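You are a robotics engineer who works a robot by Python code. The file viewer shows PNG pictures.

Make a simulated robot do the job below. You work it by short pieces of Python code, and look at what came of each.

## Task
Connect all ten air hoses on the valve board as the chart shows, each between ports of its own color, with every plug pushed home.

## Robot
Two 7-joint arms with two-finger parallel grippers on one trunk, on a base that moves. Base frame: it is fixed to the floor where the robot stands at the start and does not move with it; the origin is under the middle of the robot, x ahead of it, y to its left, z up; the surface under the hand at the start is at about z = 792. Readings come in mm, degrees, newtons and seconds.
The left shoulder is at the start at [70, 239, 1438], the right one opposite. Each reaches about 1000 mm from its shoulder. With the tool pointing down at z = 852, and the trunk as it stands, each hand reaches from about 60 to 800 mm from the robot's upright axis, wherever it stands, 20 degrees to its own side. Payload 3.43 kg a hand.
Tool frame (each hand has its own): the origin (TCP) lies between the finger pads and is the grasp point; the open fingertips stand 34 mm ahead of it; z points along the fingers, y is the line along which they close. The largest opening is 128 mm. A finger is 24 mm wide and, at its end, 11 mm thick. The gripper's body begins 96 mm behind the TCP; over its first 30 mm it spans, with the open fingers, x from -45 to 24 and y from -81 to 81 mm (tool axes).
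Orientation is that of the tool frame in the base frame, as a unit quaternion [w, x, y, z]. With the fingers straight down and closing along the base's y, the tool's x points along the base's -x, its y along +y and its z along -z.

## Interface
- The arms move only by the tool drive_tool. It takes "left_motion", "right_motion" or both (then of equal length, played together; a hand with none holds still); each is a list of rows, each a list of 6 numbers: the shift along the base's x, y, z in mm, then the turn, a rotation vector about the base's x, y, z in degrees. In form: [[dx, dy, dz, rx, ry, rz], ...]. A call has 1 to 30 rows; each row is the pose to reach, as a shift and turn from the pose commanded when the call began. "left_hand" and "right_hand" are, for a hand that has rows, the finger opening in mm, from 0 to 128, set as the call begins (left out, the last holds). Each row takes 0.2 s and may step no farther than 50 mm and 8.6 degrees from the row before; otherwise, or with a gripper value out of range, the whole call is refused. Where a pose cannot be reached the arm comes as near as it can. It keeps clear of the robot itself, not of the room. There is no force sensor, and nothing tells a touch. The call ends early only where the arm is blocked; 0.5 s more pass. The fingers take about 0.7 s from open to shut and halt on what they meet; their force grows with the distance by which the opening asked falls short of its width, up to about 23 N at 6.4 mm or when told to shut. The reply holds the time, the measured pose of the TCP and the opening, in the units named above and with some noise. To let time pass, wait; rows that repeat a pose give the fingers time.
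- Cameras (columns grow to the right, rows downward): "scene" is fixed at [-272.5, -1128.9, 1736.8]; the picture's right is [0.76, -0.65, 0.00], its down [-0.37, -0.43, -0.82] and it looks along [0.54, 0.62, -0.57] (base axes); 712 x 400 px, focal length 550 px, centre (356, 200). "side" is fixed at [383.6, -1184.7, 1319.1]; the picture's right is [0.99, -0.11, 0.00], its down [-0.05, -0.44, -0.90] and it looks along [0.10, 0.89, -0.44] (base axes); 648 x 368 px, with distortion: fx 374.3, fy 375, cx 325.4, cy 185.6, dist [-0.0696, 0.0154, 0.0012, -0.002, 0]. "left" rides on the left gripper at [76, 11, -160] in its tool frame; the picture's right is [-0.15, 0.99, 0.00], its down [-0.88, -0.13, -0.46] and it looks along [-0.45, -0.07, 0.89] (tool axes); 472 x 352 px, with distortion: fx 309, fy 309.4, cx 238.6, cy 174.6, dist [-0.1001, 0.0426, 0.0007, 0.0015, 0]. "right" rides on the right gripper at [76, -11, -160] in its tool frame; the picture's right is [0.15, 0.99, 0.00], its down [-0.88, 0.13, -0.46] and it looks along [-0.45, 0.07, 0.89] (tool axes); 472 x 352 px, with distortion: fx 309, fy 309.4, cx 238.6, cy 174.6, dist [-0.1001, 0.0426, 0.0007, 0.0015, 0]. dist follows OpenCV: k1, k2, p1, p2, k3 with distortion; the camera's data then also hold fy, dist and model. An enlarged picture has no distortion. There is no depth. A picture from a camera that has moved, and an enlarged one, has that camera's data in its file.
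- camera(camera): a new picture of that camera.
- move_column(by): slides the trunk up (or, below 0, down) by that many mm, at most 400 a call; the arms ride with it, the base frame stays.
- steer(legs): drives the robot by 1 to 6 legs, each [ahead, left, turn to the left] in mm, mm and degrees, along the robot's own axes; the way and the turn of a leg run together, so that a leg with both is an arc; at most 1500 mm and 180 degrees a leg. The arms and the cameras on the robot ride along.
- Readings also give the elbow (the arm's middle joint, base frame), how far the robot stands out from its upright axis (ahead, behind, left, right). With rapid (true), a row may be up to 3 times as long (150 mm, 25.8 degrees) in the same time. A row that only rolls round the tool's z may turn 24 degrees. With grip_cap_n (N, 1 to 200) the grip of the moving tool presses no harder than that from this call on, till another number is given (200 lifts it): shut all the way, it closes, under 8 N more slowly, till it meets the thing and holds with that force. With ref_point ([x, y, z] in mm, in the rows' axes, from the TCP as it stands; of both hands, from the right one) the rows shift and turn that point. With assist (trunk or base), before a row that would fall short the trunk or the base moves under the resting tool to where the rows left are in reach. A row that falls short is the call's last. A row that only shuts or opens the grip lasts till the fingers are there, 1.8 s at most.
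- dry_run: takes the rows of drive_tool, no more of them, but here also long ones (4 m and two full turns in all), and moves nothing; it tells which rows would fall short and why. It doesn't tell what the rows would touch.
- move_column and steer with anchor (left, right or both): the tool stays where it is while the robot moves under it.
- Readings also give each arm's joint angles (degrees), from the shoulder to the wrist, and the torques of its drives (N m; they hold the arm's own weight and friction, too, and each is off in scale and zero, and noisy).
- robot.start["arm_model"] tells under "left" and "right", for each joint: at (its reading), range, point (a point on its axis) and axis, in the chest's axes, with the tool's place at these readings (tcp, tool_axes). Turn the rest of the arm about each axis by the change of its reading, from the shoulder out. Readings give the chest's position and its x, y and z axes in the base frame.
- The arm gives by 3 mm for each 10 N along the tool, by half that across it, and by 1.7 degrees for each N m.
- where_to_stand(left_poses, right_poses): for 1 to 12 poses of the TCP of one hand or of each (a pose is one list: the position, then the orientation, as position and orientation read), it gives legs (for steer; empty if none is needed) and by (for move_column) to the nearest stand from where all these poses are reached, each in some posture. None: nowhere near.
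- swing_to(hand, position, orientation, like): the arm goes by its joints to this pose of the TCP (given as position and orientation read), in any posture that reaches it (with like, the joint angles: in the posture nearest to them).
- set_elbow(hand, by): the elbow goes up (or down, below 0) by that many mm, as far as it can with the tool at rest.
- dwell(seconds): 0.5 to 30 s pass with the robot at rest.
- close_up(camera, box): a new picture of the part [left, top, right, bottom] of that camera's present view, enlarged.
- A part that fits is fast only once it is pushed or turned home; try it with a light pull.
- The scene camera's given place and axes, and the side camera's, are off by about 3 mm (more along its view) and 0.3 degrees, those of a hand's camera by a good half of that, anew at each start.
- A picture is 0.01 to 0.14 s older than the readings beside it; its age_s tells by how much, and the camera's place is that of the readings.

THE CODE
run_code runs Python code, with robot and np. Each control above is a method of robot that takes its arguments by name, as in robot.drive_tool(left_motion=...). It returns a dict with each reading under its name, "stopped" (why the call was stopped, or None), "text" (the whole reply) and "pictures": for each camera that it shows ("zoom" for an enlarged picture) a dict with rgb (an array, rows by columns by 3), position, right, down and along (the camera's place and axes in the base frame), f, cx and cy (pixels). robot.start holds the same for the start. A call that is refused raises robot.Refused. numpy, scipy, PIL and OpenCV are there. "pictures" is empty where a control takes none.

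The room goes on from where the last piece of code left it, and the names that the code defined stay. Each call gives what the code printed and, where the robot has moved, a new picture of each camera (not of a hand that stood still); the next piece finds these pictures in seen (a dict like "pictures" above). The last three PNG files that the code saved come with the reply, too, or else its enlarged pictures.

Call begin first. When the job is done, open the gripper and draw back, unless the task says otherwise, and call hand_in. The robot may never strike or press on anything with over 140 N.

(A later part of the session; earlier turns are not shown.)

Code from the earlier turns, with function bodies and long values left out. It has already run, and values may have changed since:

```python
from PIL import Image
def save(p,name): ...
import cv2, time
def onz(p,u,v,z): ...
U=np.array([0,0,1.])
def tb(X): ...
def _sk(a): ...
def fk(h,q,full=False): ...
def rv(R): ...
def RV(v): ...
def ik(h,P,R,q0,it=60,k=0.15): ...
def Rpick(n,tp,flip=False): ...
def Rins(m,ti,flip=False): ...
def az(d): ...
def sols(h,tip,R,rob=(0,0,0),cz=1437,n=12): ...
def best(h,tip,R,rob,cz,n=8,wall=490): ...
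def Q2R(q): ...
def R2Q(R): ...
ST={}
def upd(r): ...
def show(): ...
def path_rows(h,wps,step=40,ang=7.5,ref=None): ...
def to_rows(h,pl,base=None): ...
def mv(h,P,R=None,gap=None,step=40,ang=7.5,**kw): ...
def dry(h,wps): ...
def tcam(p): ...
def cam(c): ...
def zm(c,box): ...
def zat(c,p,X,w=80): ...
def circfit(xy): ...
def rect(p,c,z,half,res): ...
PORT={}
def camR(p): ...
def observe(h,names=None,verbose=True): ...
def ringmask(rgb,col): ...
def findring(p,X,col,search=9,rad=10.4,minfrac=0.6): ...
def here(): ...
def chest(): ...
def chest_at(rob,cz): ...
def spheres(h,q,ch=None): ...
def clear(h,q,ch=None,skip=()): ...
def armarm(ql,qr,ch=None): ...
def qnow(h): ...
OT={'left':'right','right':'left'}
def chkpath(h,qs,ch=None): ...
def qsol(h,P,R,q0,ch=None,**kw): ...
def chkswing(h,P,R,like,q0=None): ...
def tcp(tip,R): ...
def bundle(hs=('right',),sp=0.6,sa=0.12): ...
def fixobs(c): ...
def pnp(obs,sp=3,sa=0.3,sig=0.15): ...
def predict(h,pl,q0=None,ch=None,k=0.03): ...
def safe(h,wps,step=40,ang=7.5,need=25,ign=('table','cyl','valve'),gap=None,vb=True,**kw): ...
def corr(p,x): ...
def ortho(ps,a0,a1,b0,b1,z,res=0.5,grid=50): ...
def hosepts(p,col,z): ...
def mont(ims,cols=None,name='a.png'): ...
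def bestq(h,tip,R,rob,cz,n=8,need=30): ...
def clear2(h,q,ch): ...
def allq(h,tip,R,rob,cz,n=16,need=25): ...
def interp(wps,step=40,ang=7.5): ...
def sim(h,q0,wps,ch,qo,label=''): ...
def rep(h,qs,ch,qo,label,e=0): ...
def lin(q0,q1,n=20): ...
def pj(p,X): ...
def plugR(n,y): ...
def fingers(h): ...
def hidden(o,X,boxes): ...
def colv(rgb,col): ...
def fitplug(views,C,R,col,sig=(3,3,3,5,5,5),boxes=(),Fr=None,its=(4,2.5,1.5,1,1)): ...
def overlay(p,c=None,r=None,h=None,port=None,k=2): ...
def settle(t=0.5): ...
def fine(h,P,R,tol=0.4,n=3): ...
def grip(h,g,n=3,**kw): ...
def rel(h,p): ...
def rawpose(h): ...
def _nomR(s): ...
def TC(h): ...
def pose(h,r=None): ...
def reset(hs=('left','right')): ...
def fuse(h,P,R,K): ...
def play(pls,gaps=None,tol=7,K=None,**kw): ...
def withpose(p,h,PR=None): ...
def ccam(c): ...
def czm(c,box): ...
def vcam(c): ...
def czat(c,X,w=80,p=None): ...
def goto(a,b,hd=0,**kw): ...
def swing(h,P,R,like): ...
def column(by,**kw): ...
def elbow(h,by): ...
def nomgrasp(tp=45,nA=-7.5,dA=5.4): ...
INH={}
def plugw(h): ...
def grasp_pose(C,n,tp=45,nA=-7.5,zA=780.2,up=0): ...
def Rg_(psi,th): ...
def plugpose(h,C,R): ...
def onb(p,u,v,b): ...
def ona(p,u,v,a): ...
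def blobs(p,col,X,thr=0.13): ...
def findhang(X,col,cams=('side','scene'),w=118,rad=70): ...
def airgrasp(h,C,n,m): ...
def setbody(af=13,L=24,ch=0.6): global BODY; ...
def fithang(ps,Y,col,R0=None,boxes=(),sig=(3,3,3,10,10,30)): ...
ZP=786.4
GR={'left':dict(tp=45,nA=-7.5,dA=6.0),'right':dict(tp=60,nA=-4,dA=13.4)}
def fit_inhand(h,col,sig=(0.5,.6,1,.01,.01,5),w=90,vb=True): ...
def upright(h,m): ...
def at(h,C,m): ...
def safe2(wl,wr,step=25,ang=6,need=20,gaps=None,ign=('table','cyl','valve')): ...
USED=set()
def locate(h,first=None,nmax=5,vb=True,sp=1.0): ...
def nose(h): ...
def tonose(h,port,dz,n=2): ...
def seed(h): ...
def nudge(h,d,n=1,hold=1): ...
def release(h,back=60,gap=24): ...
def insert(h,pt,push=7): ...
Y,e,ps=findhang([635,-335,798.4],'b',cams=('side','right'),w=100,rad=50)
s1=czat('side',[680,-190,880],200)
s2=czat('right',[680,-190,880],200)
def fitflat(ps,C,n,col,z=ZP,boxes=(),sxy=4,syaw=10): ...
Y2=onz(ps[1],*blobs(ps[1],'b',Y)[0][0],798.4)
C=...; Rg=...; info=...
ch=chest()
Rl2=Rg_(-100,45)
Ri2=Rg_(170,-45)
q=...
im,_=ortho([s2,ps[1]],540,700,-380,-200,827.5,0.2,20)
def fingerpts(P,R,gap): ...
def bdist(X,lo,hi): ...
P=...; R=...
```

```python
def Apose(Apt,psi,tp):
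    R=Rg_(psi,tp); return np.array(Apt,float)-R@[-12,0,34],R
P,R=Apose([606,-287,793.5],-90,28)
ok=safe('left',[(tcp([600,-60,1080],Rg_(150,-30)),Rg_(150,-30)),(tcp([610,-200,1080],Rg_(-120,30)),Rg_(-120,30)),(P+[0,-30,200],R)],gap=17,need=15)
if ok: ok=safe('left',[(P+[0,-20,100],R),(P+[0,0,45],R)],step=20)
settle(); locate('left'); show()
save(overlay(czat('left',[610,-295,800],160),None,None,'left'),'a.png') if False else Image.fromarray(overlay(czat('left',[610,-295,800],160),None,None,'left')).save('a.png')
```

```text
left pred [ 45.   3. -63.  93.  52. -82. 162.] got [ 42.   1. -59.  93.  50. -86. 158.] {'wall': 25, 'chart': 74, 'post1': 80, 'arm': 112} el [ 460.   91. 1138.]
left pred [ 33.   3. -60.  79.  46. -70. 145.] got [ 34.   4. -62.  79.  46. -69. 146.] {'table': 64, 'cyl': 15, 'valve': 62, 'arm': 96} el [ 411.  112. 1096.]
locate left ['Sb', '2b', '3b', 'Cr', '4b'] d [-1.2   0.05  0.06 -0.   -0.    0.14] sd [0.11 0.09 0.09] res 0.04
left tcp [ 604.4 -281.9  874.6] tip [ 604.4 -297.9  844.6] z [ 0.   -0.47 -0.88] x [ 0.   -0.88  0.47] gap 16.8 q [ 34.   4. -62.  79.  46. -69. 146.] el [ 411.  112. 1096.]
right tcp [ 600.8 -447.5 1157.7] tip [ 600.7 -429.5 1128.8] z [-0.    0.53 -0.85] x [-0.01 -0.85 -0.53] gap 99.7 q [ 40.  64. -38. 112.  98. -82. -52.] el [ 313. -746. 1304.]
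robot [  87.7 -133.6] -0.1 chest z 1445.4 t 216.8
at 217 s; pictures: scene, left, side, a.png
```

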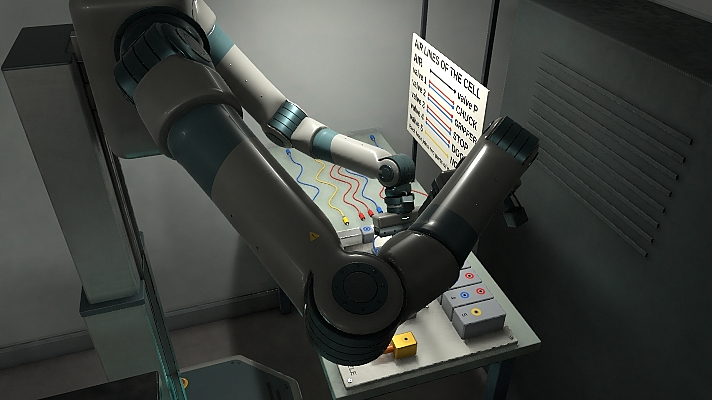

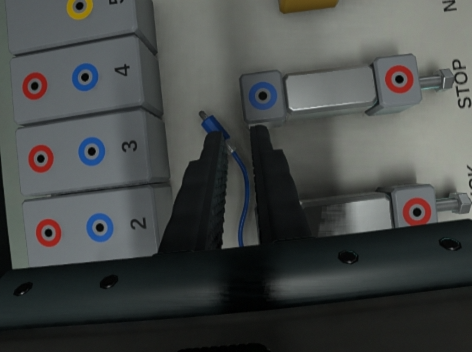

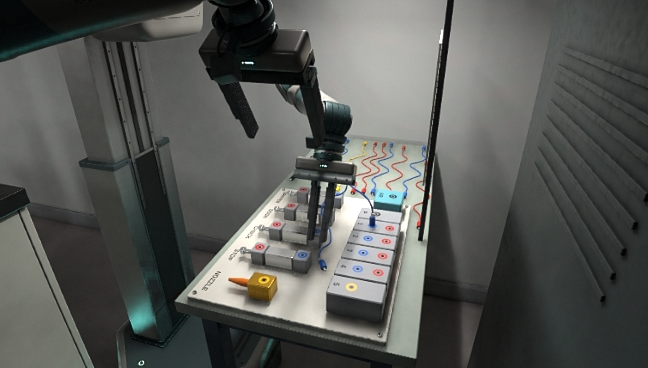

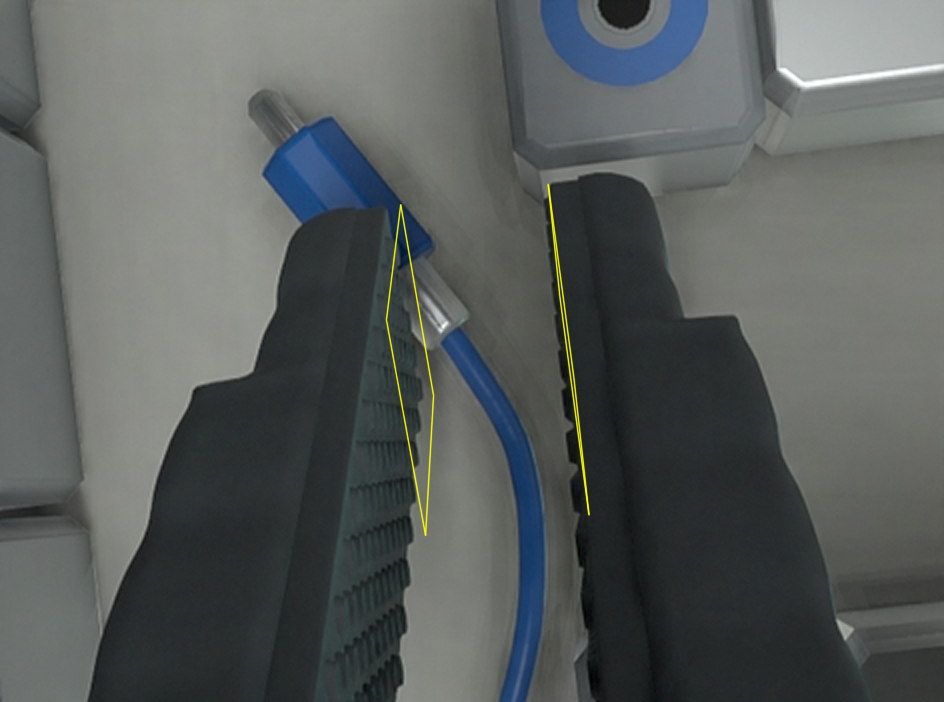

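```python
P,R=Apose([609,-281,793.5],-90,28)
mv('left',P+[0,0,40],R,gap=22); mv('left',P,R,step=8); settle(); i1=czat('left',[620,-300,800],170)
mv('left',P+[12,0,0],R,gap=9,step=4); mv('left',P+[33,0,0],R,step=5); settle(); i2=czat('left',[630,-300,800],170)
mv('left',P+[33,0,0],R,gap=18); mv('left',P+[33,0,40],R,step=10); settle(); locate('left'); i3=czat('left',[640,-310,800],170)
mont([i1,i2,i3])
```

```text
locate left ['2b', '3b', 'Cb', 'Sb', '2r'] d [-1.11  0.04 -0.77  0.01 -0.01  0.12] sd [0.1  0.08 0.12] res 0.04
at 225 s; pictures: scene, left, side, a.png
```

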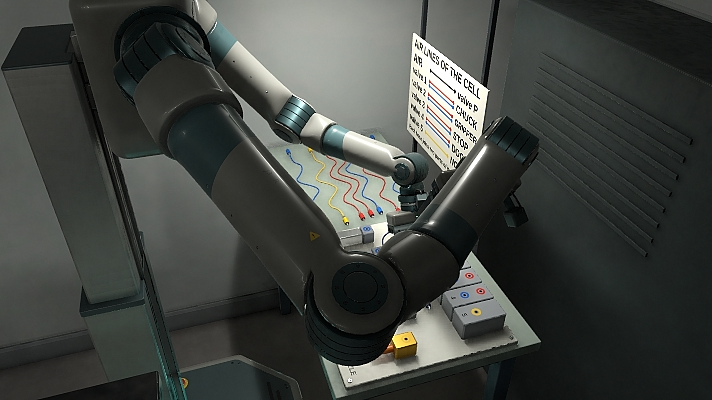

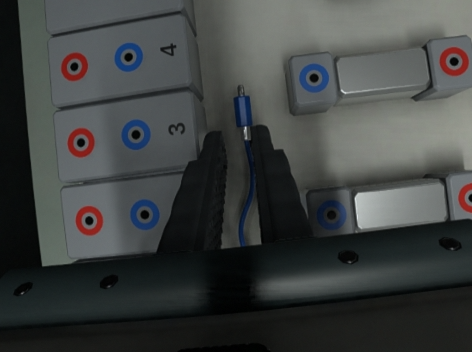

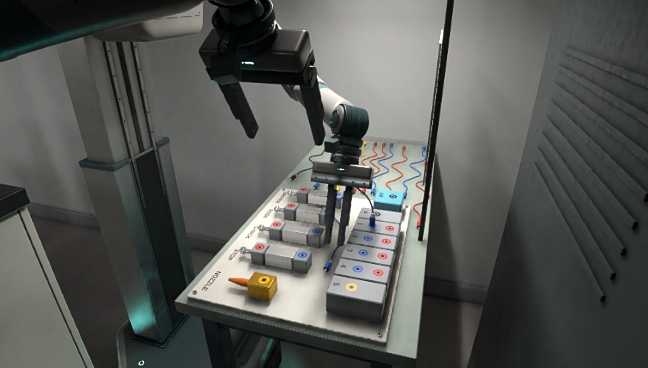

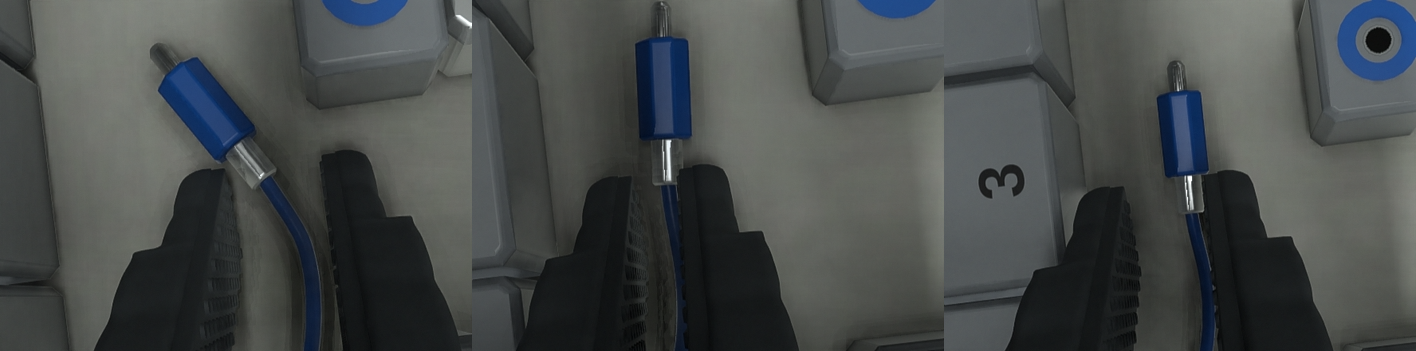

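```python
def pick(h,C,n,col,zs=780.0,gap=22,dyaw=0,loc=True,close=True):
    zc=zs+6.4; g=GR[h] if h=='left' else GR['left']; ims=[]
    def gp(C,n,up): return grasp_pose(C,RV([0,0,dyaw])@n,g['tp'],g['nA'],zs+0.3,up)
    P,R=gp(C,np.array([n[0],n[1],0.]),22)
    if not safe(h,[(P,R)],gap=gap,step=20,vb=False,need=12): return False
    settle()
    if loc: locate(h,nmax=3)
    z=czat(h,[C[0],C[1],zc],110); C,Rg,info=fitflat([z],C,n,col,zc,fingers(h)); print(C,Rg[:,2],info['med'],info['inl'],info['n']); ims.append(overlay(z,C,Rg,h,k=1))
    if info['inl']<0.6: mont(ims); print('BAD FIT'); return False
    P,R=gp(C,Rg[:,2],0); play({h:path_rows(h,[(P+[0,0,16],R),(P,R)],6)},K=0); settle()
    z=czat(h,C,110); C,Rg,info=fitflat([z],C,Rg[:,2],col,zc,fingers(h),sxy=2); ims.append(overlay(z,C,Rg,h,k=1))
    P2,_=gp(C,Rg[:,2],0); print('resid',(P2-P).round(2),info['med'],info['inl'])
    if np.linalg.norm(P2-P)>0.8 and info['inl']>0.6: nudge(h,P2-P); settle()
    if not close: mont(ims); return True
    grip(h,0); settle(); print('gap',ST[h+'_finger_gap'])
    GR[h]=dict(g); INH[h]=nomgrasp(**g); ims.append(cv2.resize(fit_inhand(h,col),None,fx=.5,fy=.5,interpolation=cv2.INTER_AREA)); mont(ims)
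    return 11<ST[h+'_finger_gap']<14
C,Rg,info=fitflat([i3],onz(i3,*blobs(i3,'b',np.array([636,-320,798.]))[0][0],798.4),[0,-1],'b',798.4); print(C,Rg[:,2],info)
dy=-83-np.degrees(np.arctan2(Rg[1,2],Rg[0,2])); print(dy)
if abs(dy)<13: print(pick('left',C,Rg[:,2],'b',792,gap=23,dyaw=dy))
```

```text
[ 637.52 -322.39  798.4 ] [-0.02 -1.    0.  ] {'x': array([-0.  , -0.18, -0.82, -0.98,  0.  , -0.  ]), 'sd': array([0.01, 0.03, 0.07, 0.29, 0.01, 0.01]), 'n': [112], 'med': np.float64(0.04), 'inl': np.float64(0.96)}
7.983839614831865
locate left ['3b', 'Sb', '3r'] d [-0.5   0.11 -0.62  0.01  0.   -0.02] sd [0.1  0.1  0.16] res 0.02
[ 638.7  -322.58  798.4 ] [ 0.08 -1.    0.  ] 0.04 0.97 [115]
resid [-2.44 -1.07  0.  ] 0.12 0.96
gap 11.7
inhand left d [-0.05 -0.73 -0.71] rot [ 0.   0.  -1.7] [21] 0.06 1.0
True
at 232 s; pictures: scene, left, side, a.png
```

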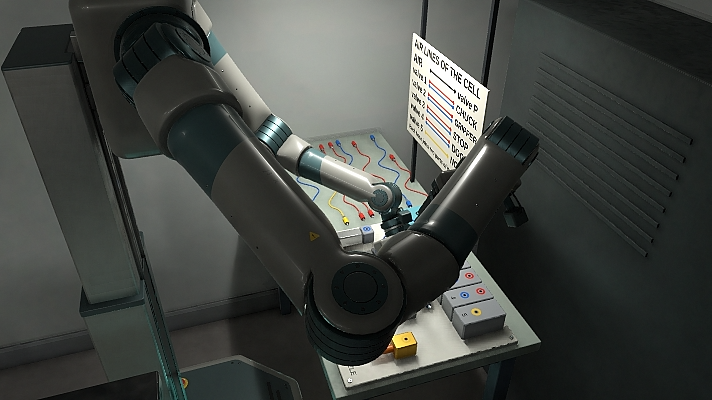

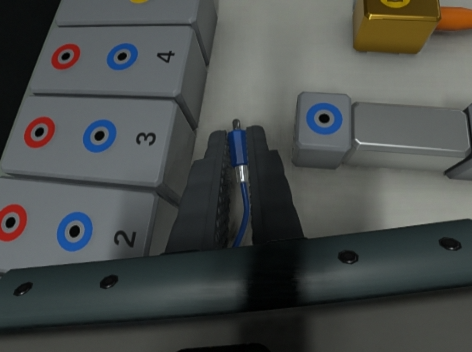

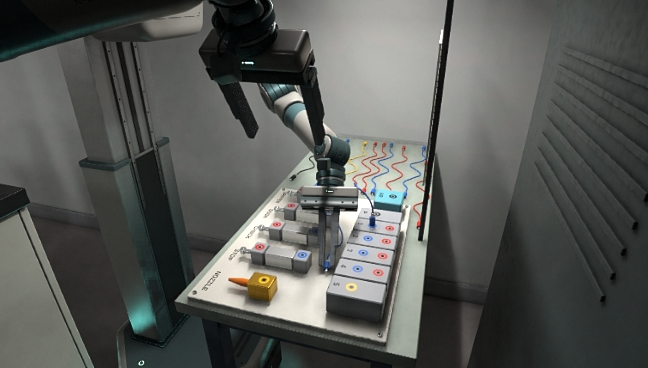

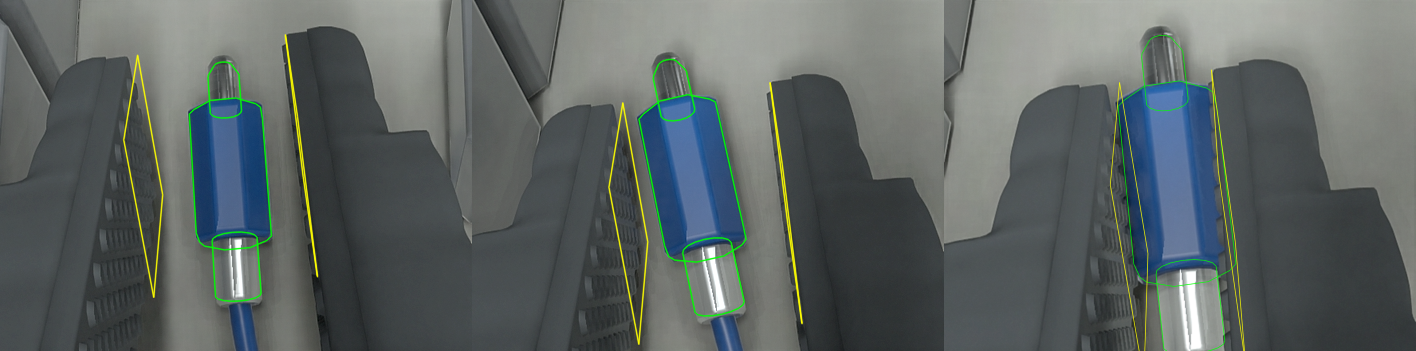

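```python
P,R=pose('left')
safe('left',[(P+[-5,-10,40],R),(P+[-20,-10,100],R)],step=15)
R1=Rg_(-150,0)
ok=safe('left',[at('left',[560,-270,930],170)],step=15,ang=5); settle(1); show()
locate('left'); locate('right')
def fit2(h,col,others,sig=(3,1,3,2,15,10),w=80):
    C,Rg=plugw(h); ps=[czat(h,C,90)]+[czat(o,C,w if o in OT else 108) for o in others]; P,R=pose(h)
    C1,Rg1,info=fitplug(ps,C,Rg,col,sig=sig,boxes=fingers(h),its=(4,3,2,1.5,1,1)); print(info)
    ims=[overlay(p,C1,Rg1,h,k=2) for p in ps]; ims=[i if i.shape[1]<1000 else i[:702,176:1120] for i in ims]
    return ((C1-P)@R,R.T@Rg1),ims
new,ims=fit2('left','b',['right','side']); mont(ims,cols=2)
```

```text
left pred [ 25.   4. -52.  88.  42. -60. 151.] got [ 26.   5. -53.  88.  43. -59. 152.] {'table': 32, 'cyl': 9, 'valve': 31} el [ 363.  120. 1067.]
left pred [  51.    0. -110.  107.    4.  -98.  104.] got [  54.   -1. -113.  107.    6.  -97.  108.] {'table': 120, 'cyl': 71, 'valve': 83, 'arm': 118} el [ 501.   73. 1186.]
left tcp [ 534.3 -264.7  952.4] tip [ 557.9 -268.9  928.3] z [ 0.7  -0.12 -0.71] x [-0.7   0.12 -0.71] gap 11.7 q [  54.   -1. -113.  107.    6.  -97.  108.] el [ 501.   73. 1186.]
right tcp [ 600.3 -447.6 1157.7] tip [ 600.2 -429.6 1128.8] z [-0.    0.53 -0.85] x [-0.01 -0.85 -0.53] gap 99.7 q [ 40.  64. -38. 112.  98. -82. -52.] el [ 313. -746. 1304.]
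robot [  87.7 -133.6] -0.1 chest z 1445.2 t 240.8
locate left ['Cb', 'Sb', 'Ny', '2b', 'Pk'] d [0.36 0.71 0.29 0.   0.07 0.01] sd [0.14 0.17 0.15] res 0.07
locate right ['Sb', '3b', 'Sr', '3r', '2b'] d [ 0.2  -0.05  0.28  0.03 -0.03  0.01] sd [0.49 0.45 0.28] res 0.04
{'x': array([ 2.06,  0.51, -0.98,  3.27,  7.46, -7.14]), 'sd': array([0.06, 0.12, 0.08, 0.96, 0.47, 1.52]), 'n': [20, 51, 65], 'med': np.float64(0.27), 'inl': np.float64(0.55)}
at 241 s; pictures: scene, left, side, a.png
```

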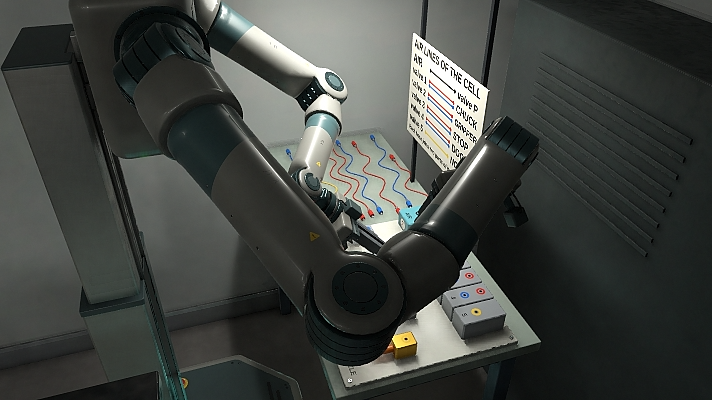

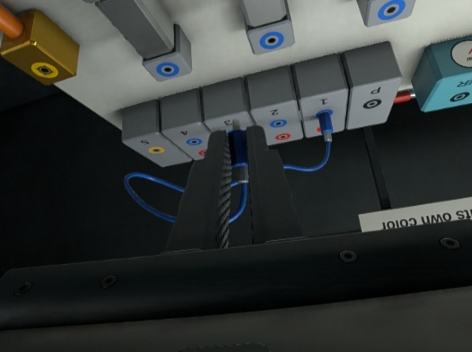

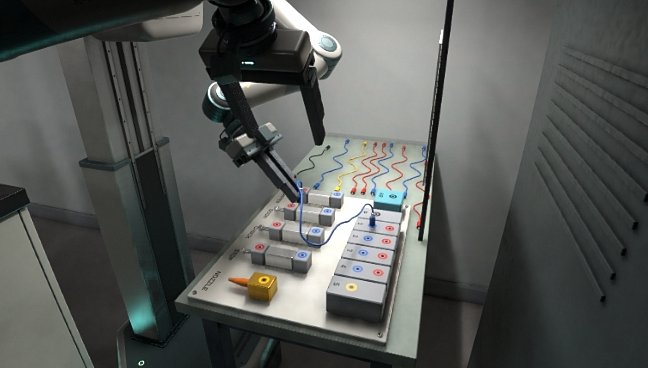

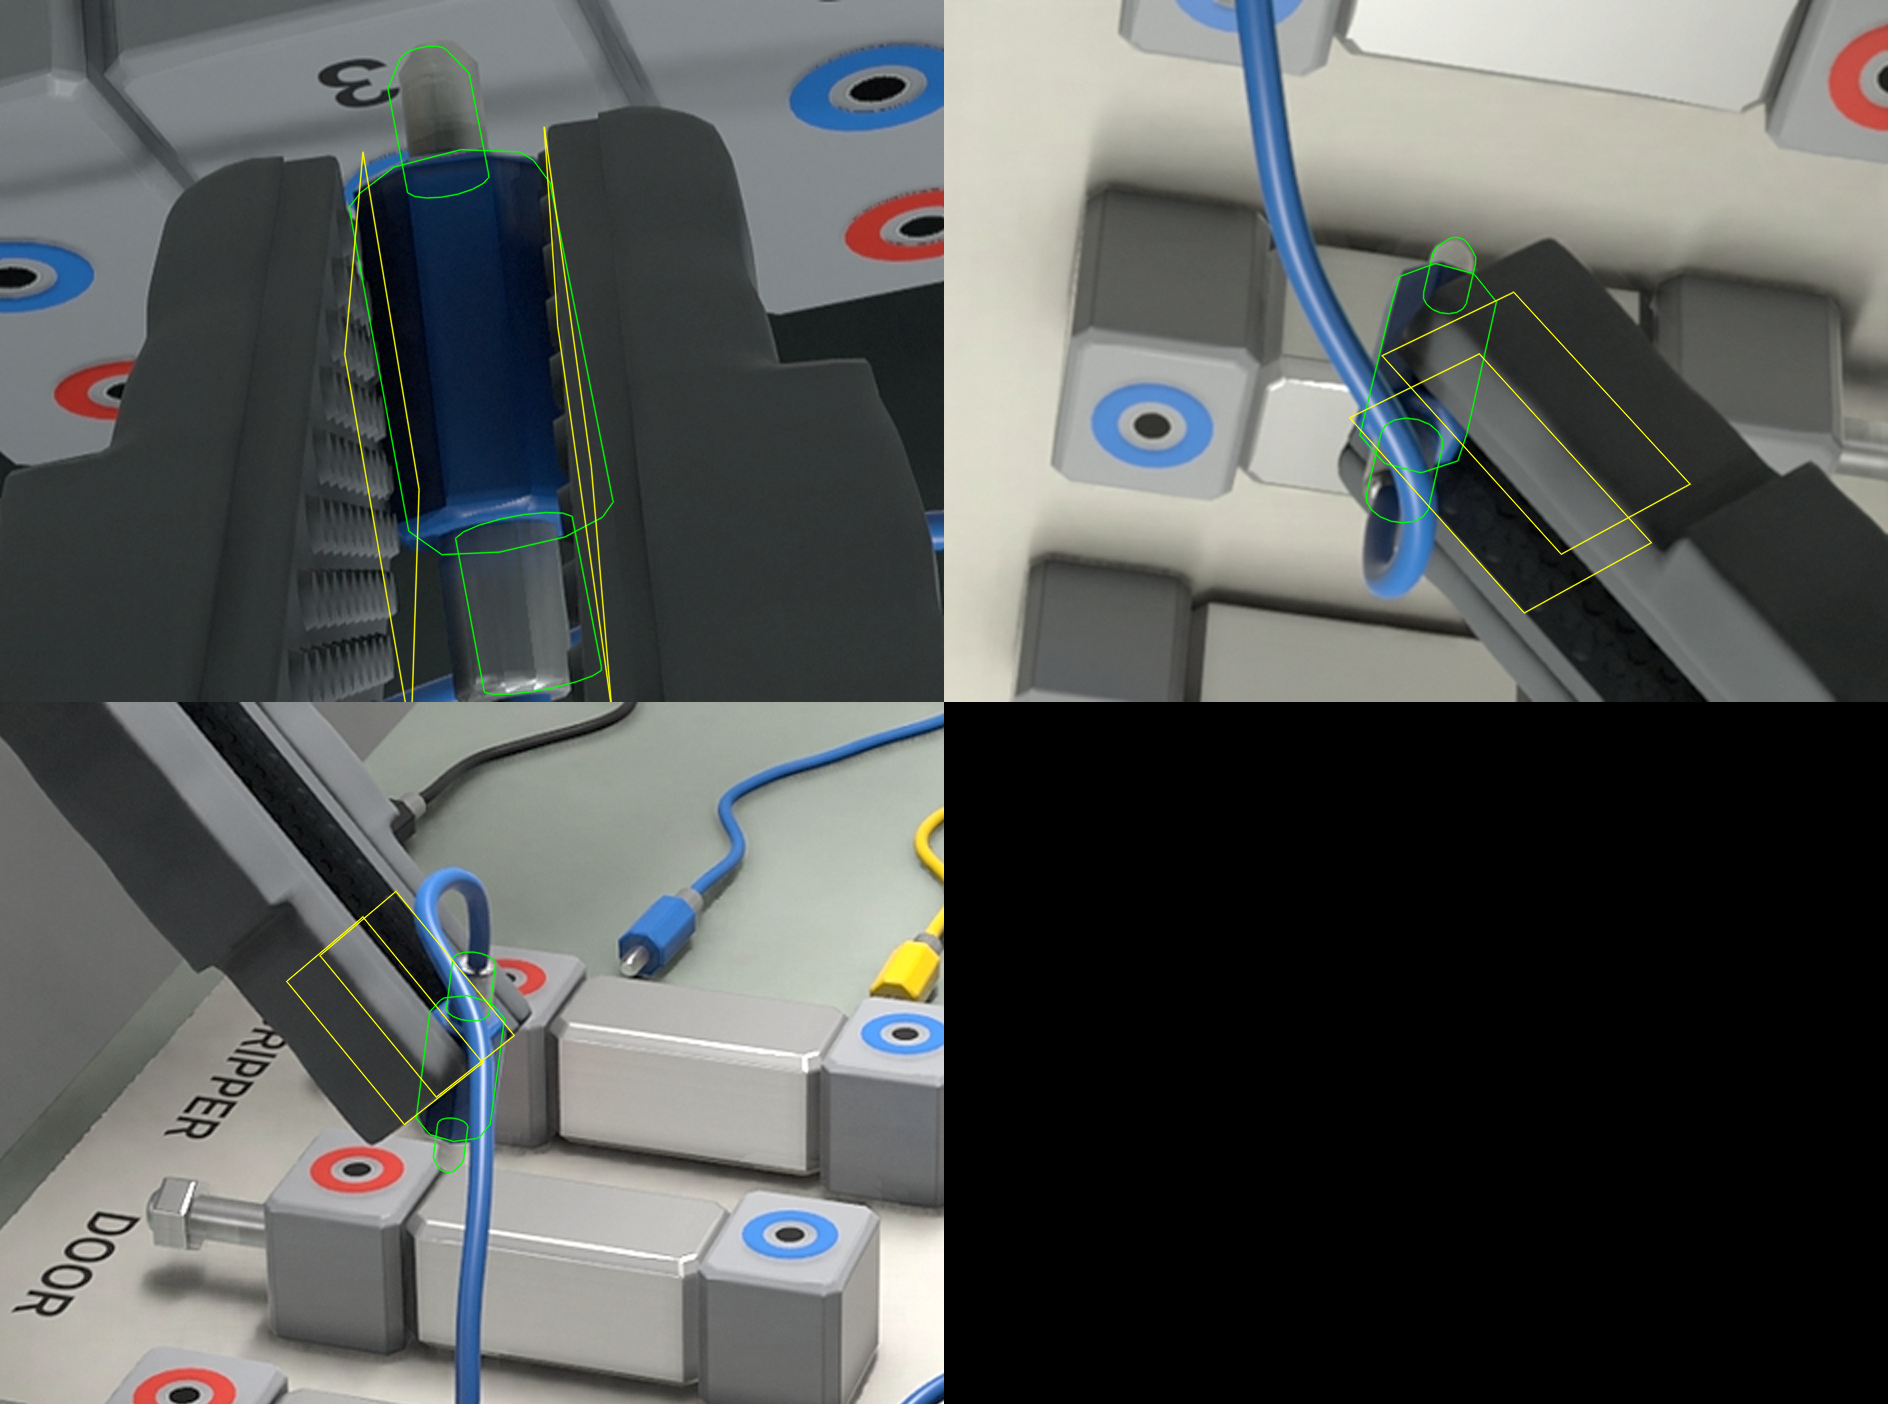

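```python
c0,r0=nomgrasp(**GR['left'])
INH['left']=(c0+r0@[2.0,-0.65,-0.8],r0@RV([0,9,0]))
new,ims=fit2('left','b',['right','side'],sig=(1,.1,1,.01,2,5)); INH['left']=new
def report(h):
    c,r=INH[h]; print(h,'tilt',np.degrees(np.arccos(r[2,2])).round(1),'corners n',[(((np.array([x,0,34])-c)@r[:,2]).round(1)) for x in (-12,12)],'c',c.round(2))
report('left'); mont([ims[0],ims[2]])
```

```text
{'x': array([-0.09,  0.04, -0.96,  0.  ,  0.65, -6.79]), 'sd': array([0.06, 0.07, 0.06, 0.01, 0.37, 1.59]), 'n': [19, 54, 69], 'med': np.float64(0.27), 'inl': np.float64(0.59)}
left tilt 54.6 corners n [np.float64(-7.0), np.float64(12.6)] c [-2.43 -0.61 32.59]
at 241 s; pictures: a.png
```

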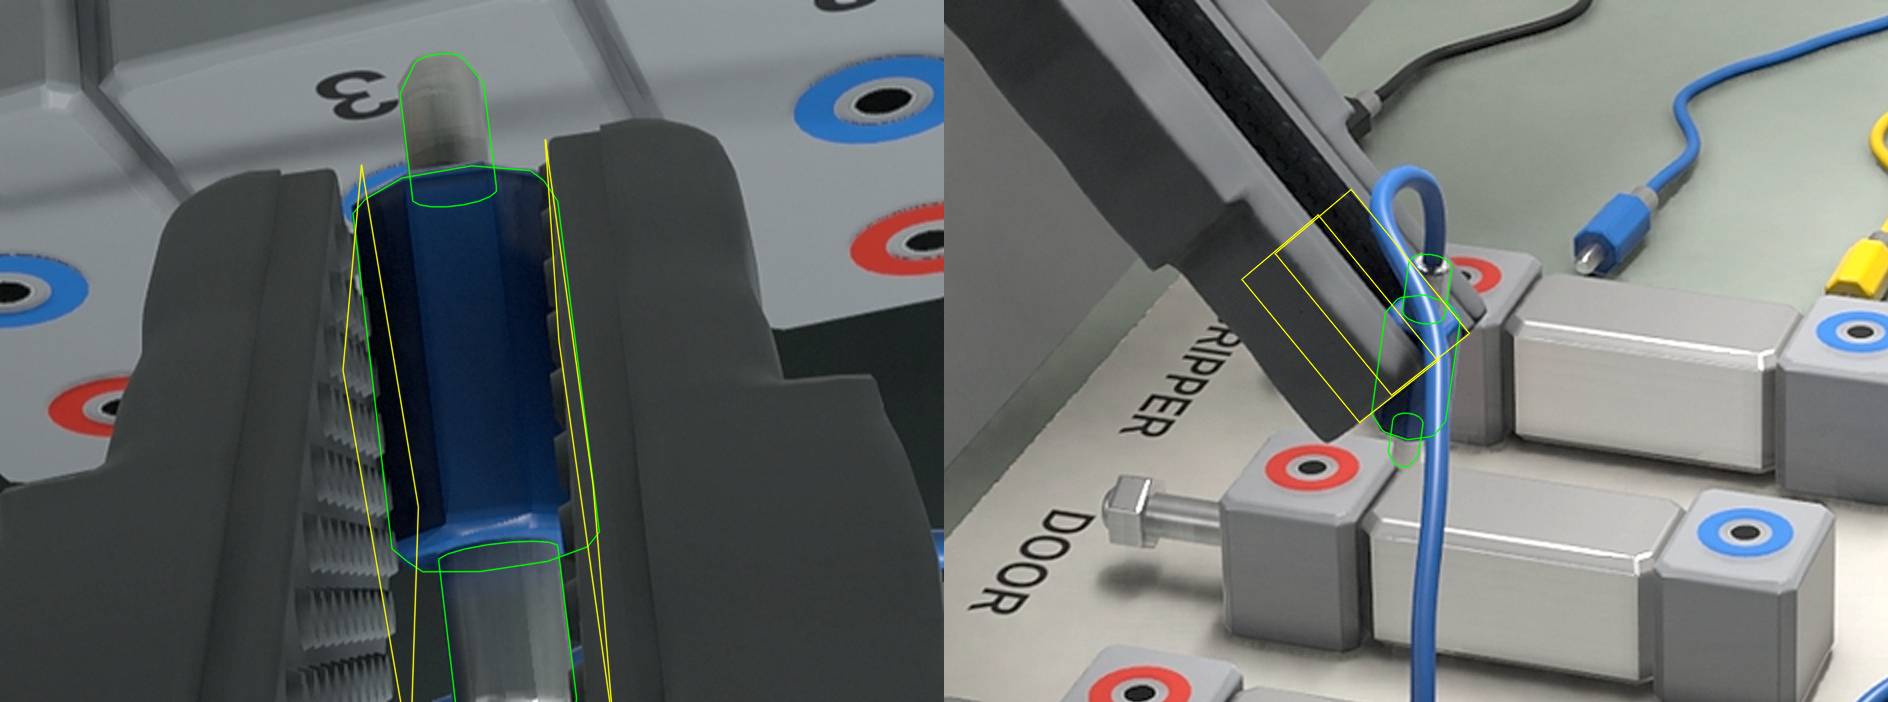

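```python
h='left'
ok=safe(h,[at(h,PORT['Cb']+[0,0,70],175),at(h,PORT['Cb']+[0,0,33],175)],step=15); settle()
ok=insert(h,'Cb'); print(ok)
mont([czat('side',PORT['Cb']+[0,0,15],108),czm('side',[250,130,450,330])],name='b.png')
```

```text
left pred [  45.    2. -115.   94.  -11.  -93.  111.] got [  48.   -0. -120.   94.   -8.  -94.  116.] {'table': 73, 'cyl': 24, 'valve': 94} el [ 470.   79. 1149.]
locate left ['Cb', 'Db', 'Sb'] d [-0.07  0.12  0.38 -0.19 -0.    0.08] sd [0.17 0.11 0.09] res 0.08
locate left ['Cb', 'Cr', 'Db', 'Sb'] d [-0.26 -0.36 -0.93 -0.03 -0.    0.  ] sd [0.13 0.06 0.08] res 0.06
above [-0.26 -0.38  3.08]
in cmd -4.0 nose [-0.71  0.26 -2.1 ] dtq [-1.5  2.  -1.3 -1.4  1.   0.5  0. ]
push cmd -16.0 nose [-0.53  0.2  -8.26] dtq [-5.5  4.1 -4.5 -2.6  3.5  2.8  0.3]
more cmd -18.5 nose [-0.47  0.19 -8.23] dtq [-9.   5.1 -6.3 -2.2  4.4  3.6  0.1]
more cmd -21.0 nose [-0.43  0.2  -8.19] dtq [-11.2   5.   -7.2  -3.5   5.4   4.2   0.1]
NOT HOME
False
at 251 s; pictures: scene, left, side, i.png, b.png
```

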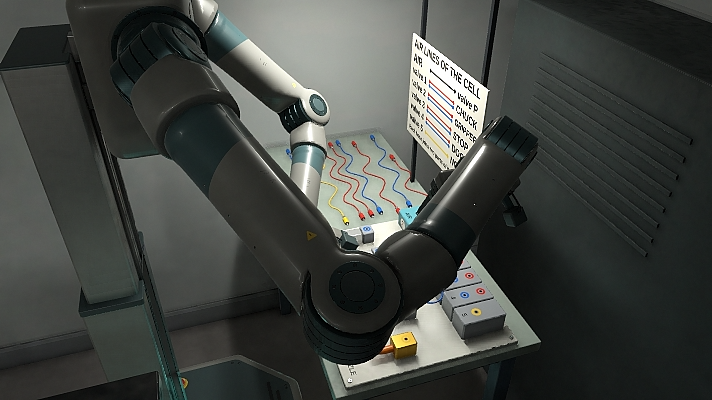

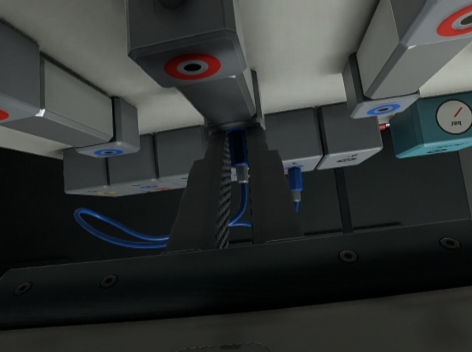

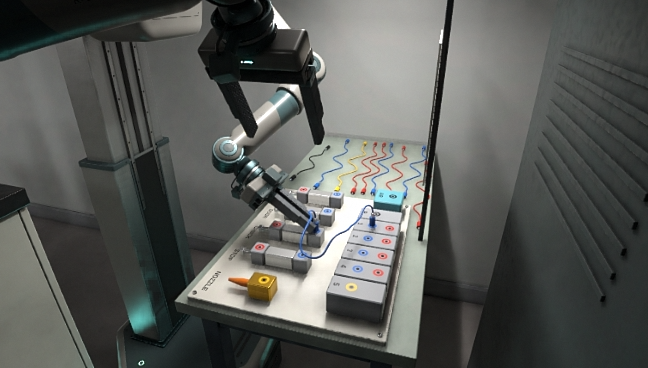

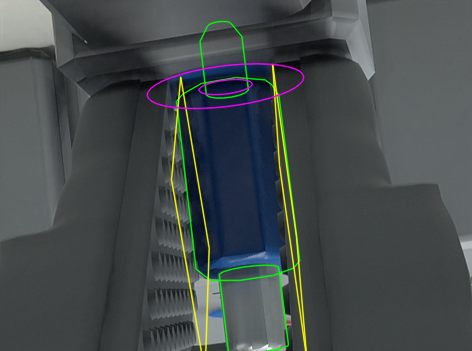

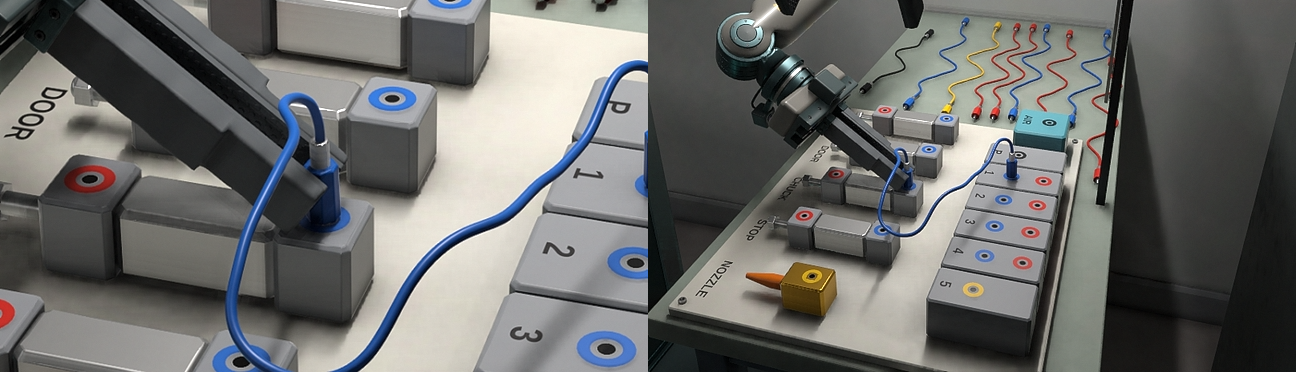

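```python
nudge(h,[0,0,12.5],4); settle(); seed(h); grip(h,19); settle(); seed(h)
GR['left']=dict(tp=45,nA=-8,dA=6.5)
INH[h]=nomgrasp(**GR[h])
P,R=at(h,PORT['Cb']+[0,0,12.7],175)
play({h:path_rows(h,[(pose(h)[0]+[0,0,3],pose(h)[1]),(P,R)],5,3)}); settle(); locate(h); nudge(h,P-pose(h)[0]); settle()
grip(h,0); settle(); print(ST['left_finger_gap']); locate(h); o1=fit_inhand(h,'b'); print(nose(h)-PORT['Cb'])
t0=np.array(ST[h+'_joint torques'])
def meas(h,pt,lbl):
    settle(); seed(h); locate(h,sp=1.5,vb=False,nmax=3); x=nose(h)-PORT[pt]; print(lbl,'nose',x.round(2),'dtq',(np.array(ST[h+'_joint torques'])-t0).round(1)); return x[2]
nudge(h,[0,0,-8],4); meas(h,'Cb','push')
z=czat('side',PORT['Cb']+[0,0,15],108); a1=overlay(z,PORT['Cb']+[0,0,12],plugR([0,0,-1],[1,0,0]),None,PORT['Cb'],k=3)[200:800,700:1300]
nudge(h,[0,0,11],4); meas(h,'Cb','pull')
z=czat('side',PORT['Cb']+[0,0,15],108); a2=overlay(z,PORT['Cb']+[0,0,12],plugR([0,0,-1],[1,0,0]),None,PORT['Cb'],k=3)[200:800,700:1300]
nudge(h,[0,0,-7],3); meas(h,'Cb','seat')
mont([a1,a2])
```

```text
OFF left [  1.3  -0.1 -11.6] 1.6 t: 251.8
left_position: [423.2, -429.8, 857.5]
left_orientation: [0.446, 0.21, 0.863, -0.11]
left_fi
locate left ['Cr', 'Db', 'Sb', '2b', 'Pk'] d [ 0.38 -0.72 -0.01 -0.06  0.06  0.06] sd [0.11 0.07 0.1 ] res 0.04
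12.1
locate left ['Cr', 'Db', 'Sb', 'Pk', '4b'] d [ 0.16  0.26  0.08  0.02  0.08 -0.02] sd [0.1  0.07 0.09] res 0.05
inhand left d [ 0.08 -0.52  0.44] rot [ 0.  -0.   2.1] [20] 0.04 0.85
[ 0.01 -0.23 -8.68]
push nose [ 0.05 -0.12 -9.25] dtq [-8.4  2.6 -3.6 -1.8  2.9  2.1  0. ]
pull nose [ 0.16 -0.12 -8.68] dtq [ 2.9 -4.3  3.8  2.5 -1.8 -0.4  0. ]
seat nose [ 0.01 -0.1  -8.52] dtq [-2.4 -1.8  0.1 -0.9  0.3  1.2 -0.2]
at 263 s; pictures: scene, left, side, a.png
```

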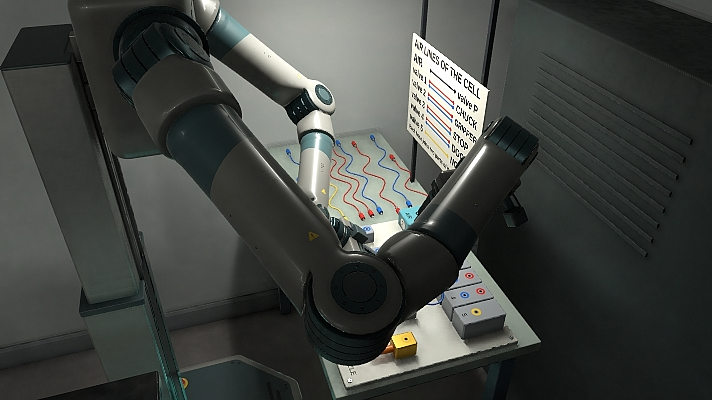

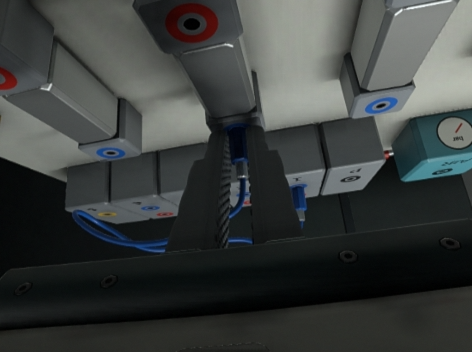

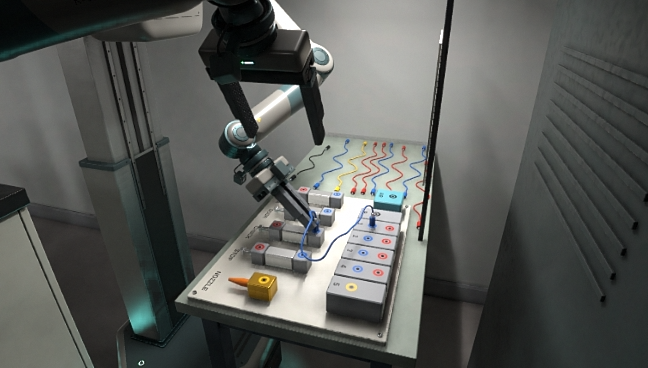

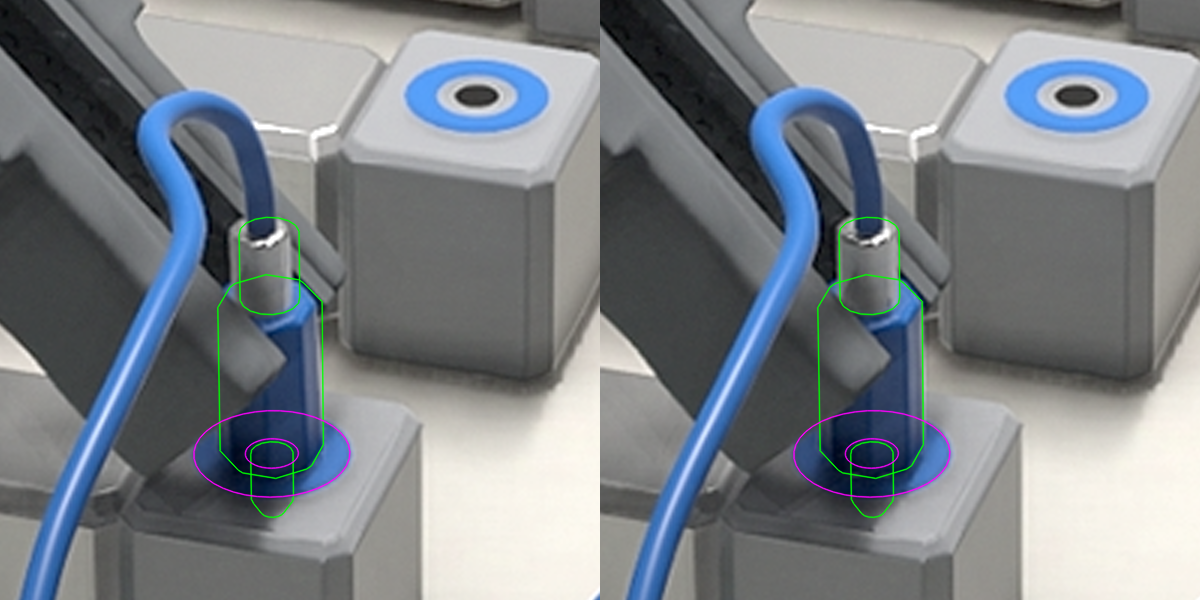

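```python
nudge(h,[0,0,3],2); release('left',90); settle(1)
def board_views(name='b.png'):
    a=czm('side',[250,140,440,310]); b=czm('scene',[310,190,510,370]); mont([a['rgb'][:,100:560],b['rgb'][:,120:600]],name=name)
safe('left',[(pose('left')[0]+[0,60,120],pose('left')[1])]); settle(1)
mont([czat('side',[650,-270,860],200),czat('right',[650,-270,860],230),czat('left',[650,-270,860],300)])
```

```text
NOT MOVED left {'cyl': 101} err 9.6 [  57.    7. -109.  131.   10. -115.  111.]
at 269 s; pictures: scene, left, side, a.png
```

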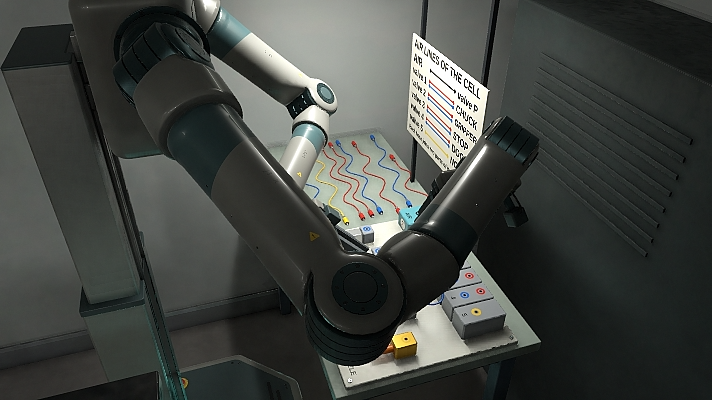

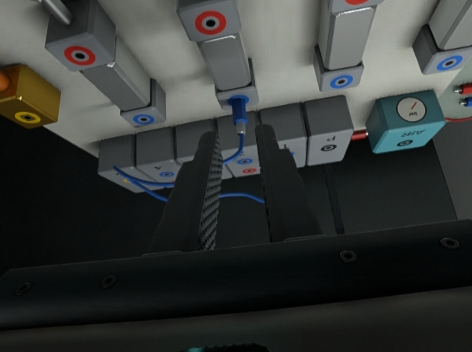

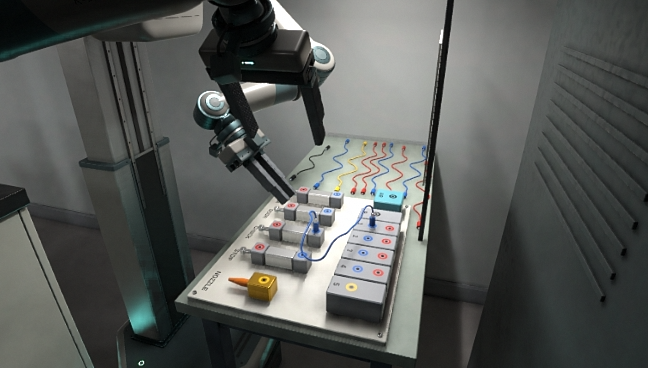

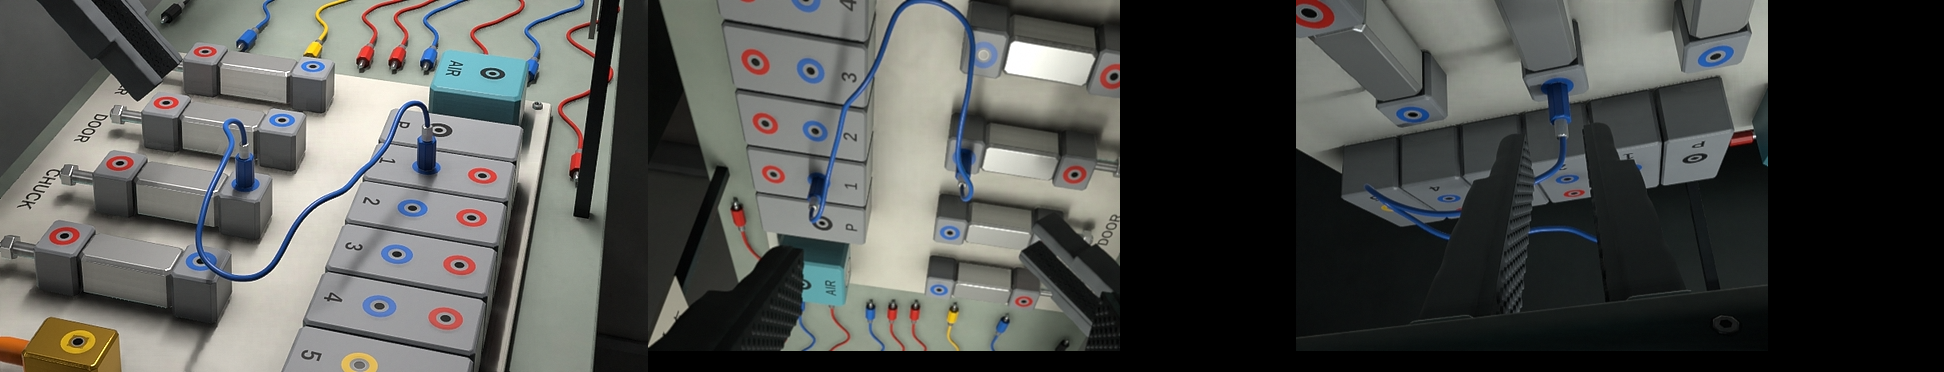

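```python
show()
Pk_,Rk_=grasp_pose([395,110,ZP],[0,-1,0],up=80)
wps=[(tcp([540,-120,980],Rg_(140,-40)),Rg_(140,-40)),(tcp([540,-30,960],Rg_(-130,25)),Rg_(-130,25))]
ok=safe('left',wps); show()
print(sim('left',qnow('left'),[(Pk_,Rk_)],chest(),qnow('right')))
```

```text
left tcp [ 495.6 -229.5  926.9] tip [ 519.5 -231.4  902.8] z [ 0.7  -0.06 -0.71] x [-0.71  0.06 -0.71] gap 24.0 q [  50.    0. -116.  109.    2. -103.  113.] el [ 477.   83. 1156.]
right tcp [ 600.7 -447.5 1158. ] tip [ 600.6 -429.5 1129.1] z [-0.    0.53 -0.85] x [-0.01 -0.85 -0.53] gap 99.7 q [ 40.  64. -38. 112.  98. -82. -52.] el [ 313. -744. 1302.]
robot [  87.7 -133.6] -0.1 chest z 1445.5 t 269.0
left pred [ 67.  39. -97. 107.  90. -64. 113.] got [  74.   38. -106.  108.   92.  -57.  114.] {'cyl': 86} el [ 501.  350. 1336.]
left tcp [548.1 -19.  991. ] tip [538.9 -30.  960.2] z [-0.27 -0.32 -0.91] x [-0.58 -0.7   0.42] gap 24.0 q [  74.   38. -106.  108.   92.  -57.  114.] el [ 501.  350. 1336.]
right tcp [ 600.8 -447.5 1157.9] tip [ 600.7 -429.5 1129.1] z [-0.    0.53 -0.85] x [-0.01 -0.85 -0.53] gap 99.7 q [ 40.  64. -39. 112.  99. -81. -52.] el [ 311. -746. 1305.]
robot [  87.7 -133.6] -0.1 chest z 1444.6 t 274.2
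 left [ 37.  70. -98. 111. 112. -21.  91.] err 0.0 marg 29.0 minJ6 21.0 {'wall': -5}
[ 37.5   69.59 -97.57 111.49 112.25 -20.57  90.76]
at 274 s; pictures: scene, left, side
```

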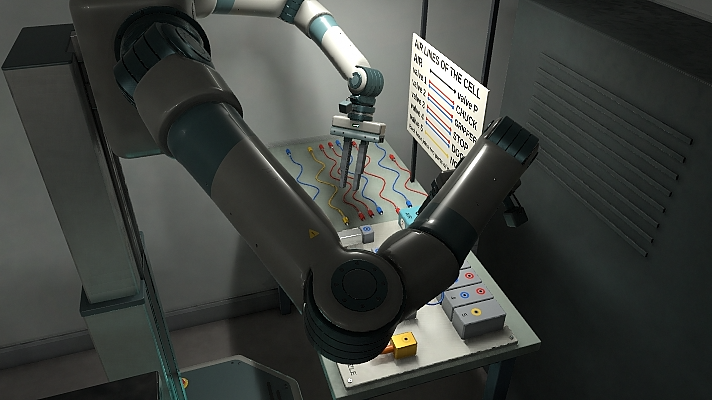

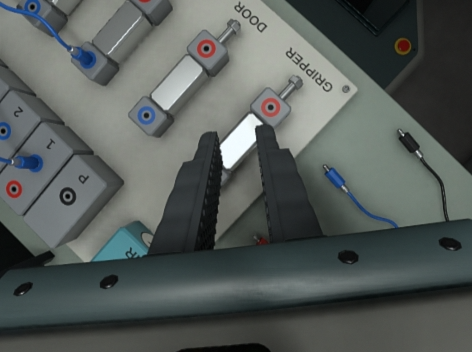

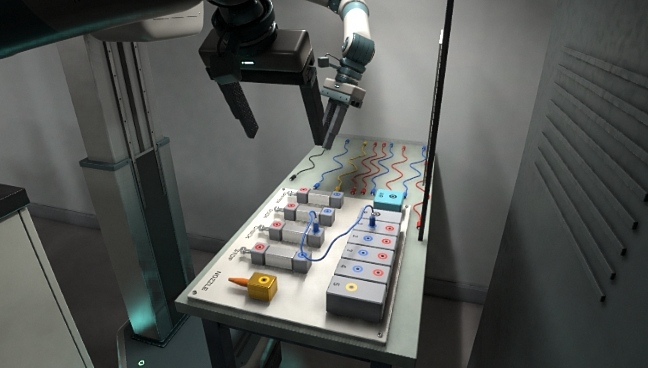

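```python
def elbowmax(h='left'):
    o,Rc=chest(); P,R,pts,_=fk(h,qnow(h),True); S_,E_,W_=o+pts[[1,3,5]]@Rc.T
    u=(W_-S_)/np.linalg.norm(W_-S_); c=S_+u*((E_-S_)@u); r=np.linalg.norm(E_-c); return c[1]+r*np.sqrt(1-u[1]**2)
def elbow_to(z,h='left'):
    m=elbowmax(h)
    if m>470: print('elbow circle too near wall',m); return False
    elbow(h,float(z-ST[h+'_elbow'][2])); print('elbow',round(m),tb(ST[h+'_elbow']).round(),qnow(h).round()); return True
elbow_to(1110)
ok=safe('left',[(Pk_,Rk_)]); settle(); show()
z=czat('left',[395,110,ZP],110); C,Rg,info=fitflat([z],[395,110],[-0.1,-1],'k',boxes=fingers('left')); print(C,Rg[:,2],info)
Image.fromarray(overlay(z,C,Rg,'left')).save('a.png')
```

```text
elbow 358 [ 368.  278. 1111.] [  28.   26.  -39.  107.   65. -106.  104.]
left pred [-20.  47. -12. 112.  83. -64.  99.] got [-20.  45. -11. 112.  82. -66.  99.] {'wall': 77, 'table': 84, 'cyl': 103} el [  83.  408. 1145.]
left tcp [395.7 132.6 891.9] tip [395.7 108.7 867.8] z [ 0.   -0.7  -0.71] x [-0.   -0.71  0.7 ] gap 24.0 q [-20.  45. -11. 112.  82. -66.  99.] el [  85.  411. 1145.]
right tcp [ 600.6 -447.5 1157.9] tip [ 600.5 -429.5 1129. ] z [-0.    0.53 -0.85] x [-0.01 -0.85 -0.53] gap 99.7 q [ 41.  64. -39. 112.  99. -82. -52.] el [ 313. -744. 1304.]
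robot [  87.7 -133.6] -0.1 chest z 1446.1 t 279.6
[395.16 108.82 786.4 ] [ 0.06 -1.    0.  ] {'x': array([ 0.  , -0.27,  1.16,  8.91,  0.  ,  0.  ]), 'sd': array([0.01, 0.06, 0.15, 0.42, 0.01, 0.01]), 'n': [83], 'med': np.float64(0.54), 'inl': np.float64(0.29)}
at 280 s; pictures: scene, left, side, a.png
```

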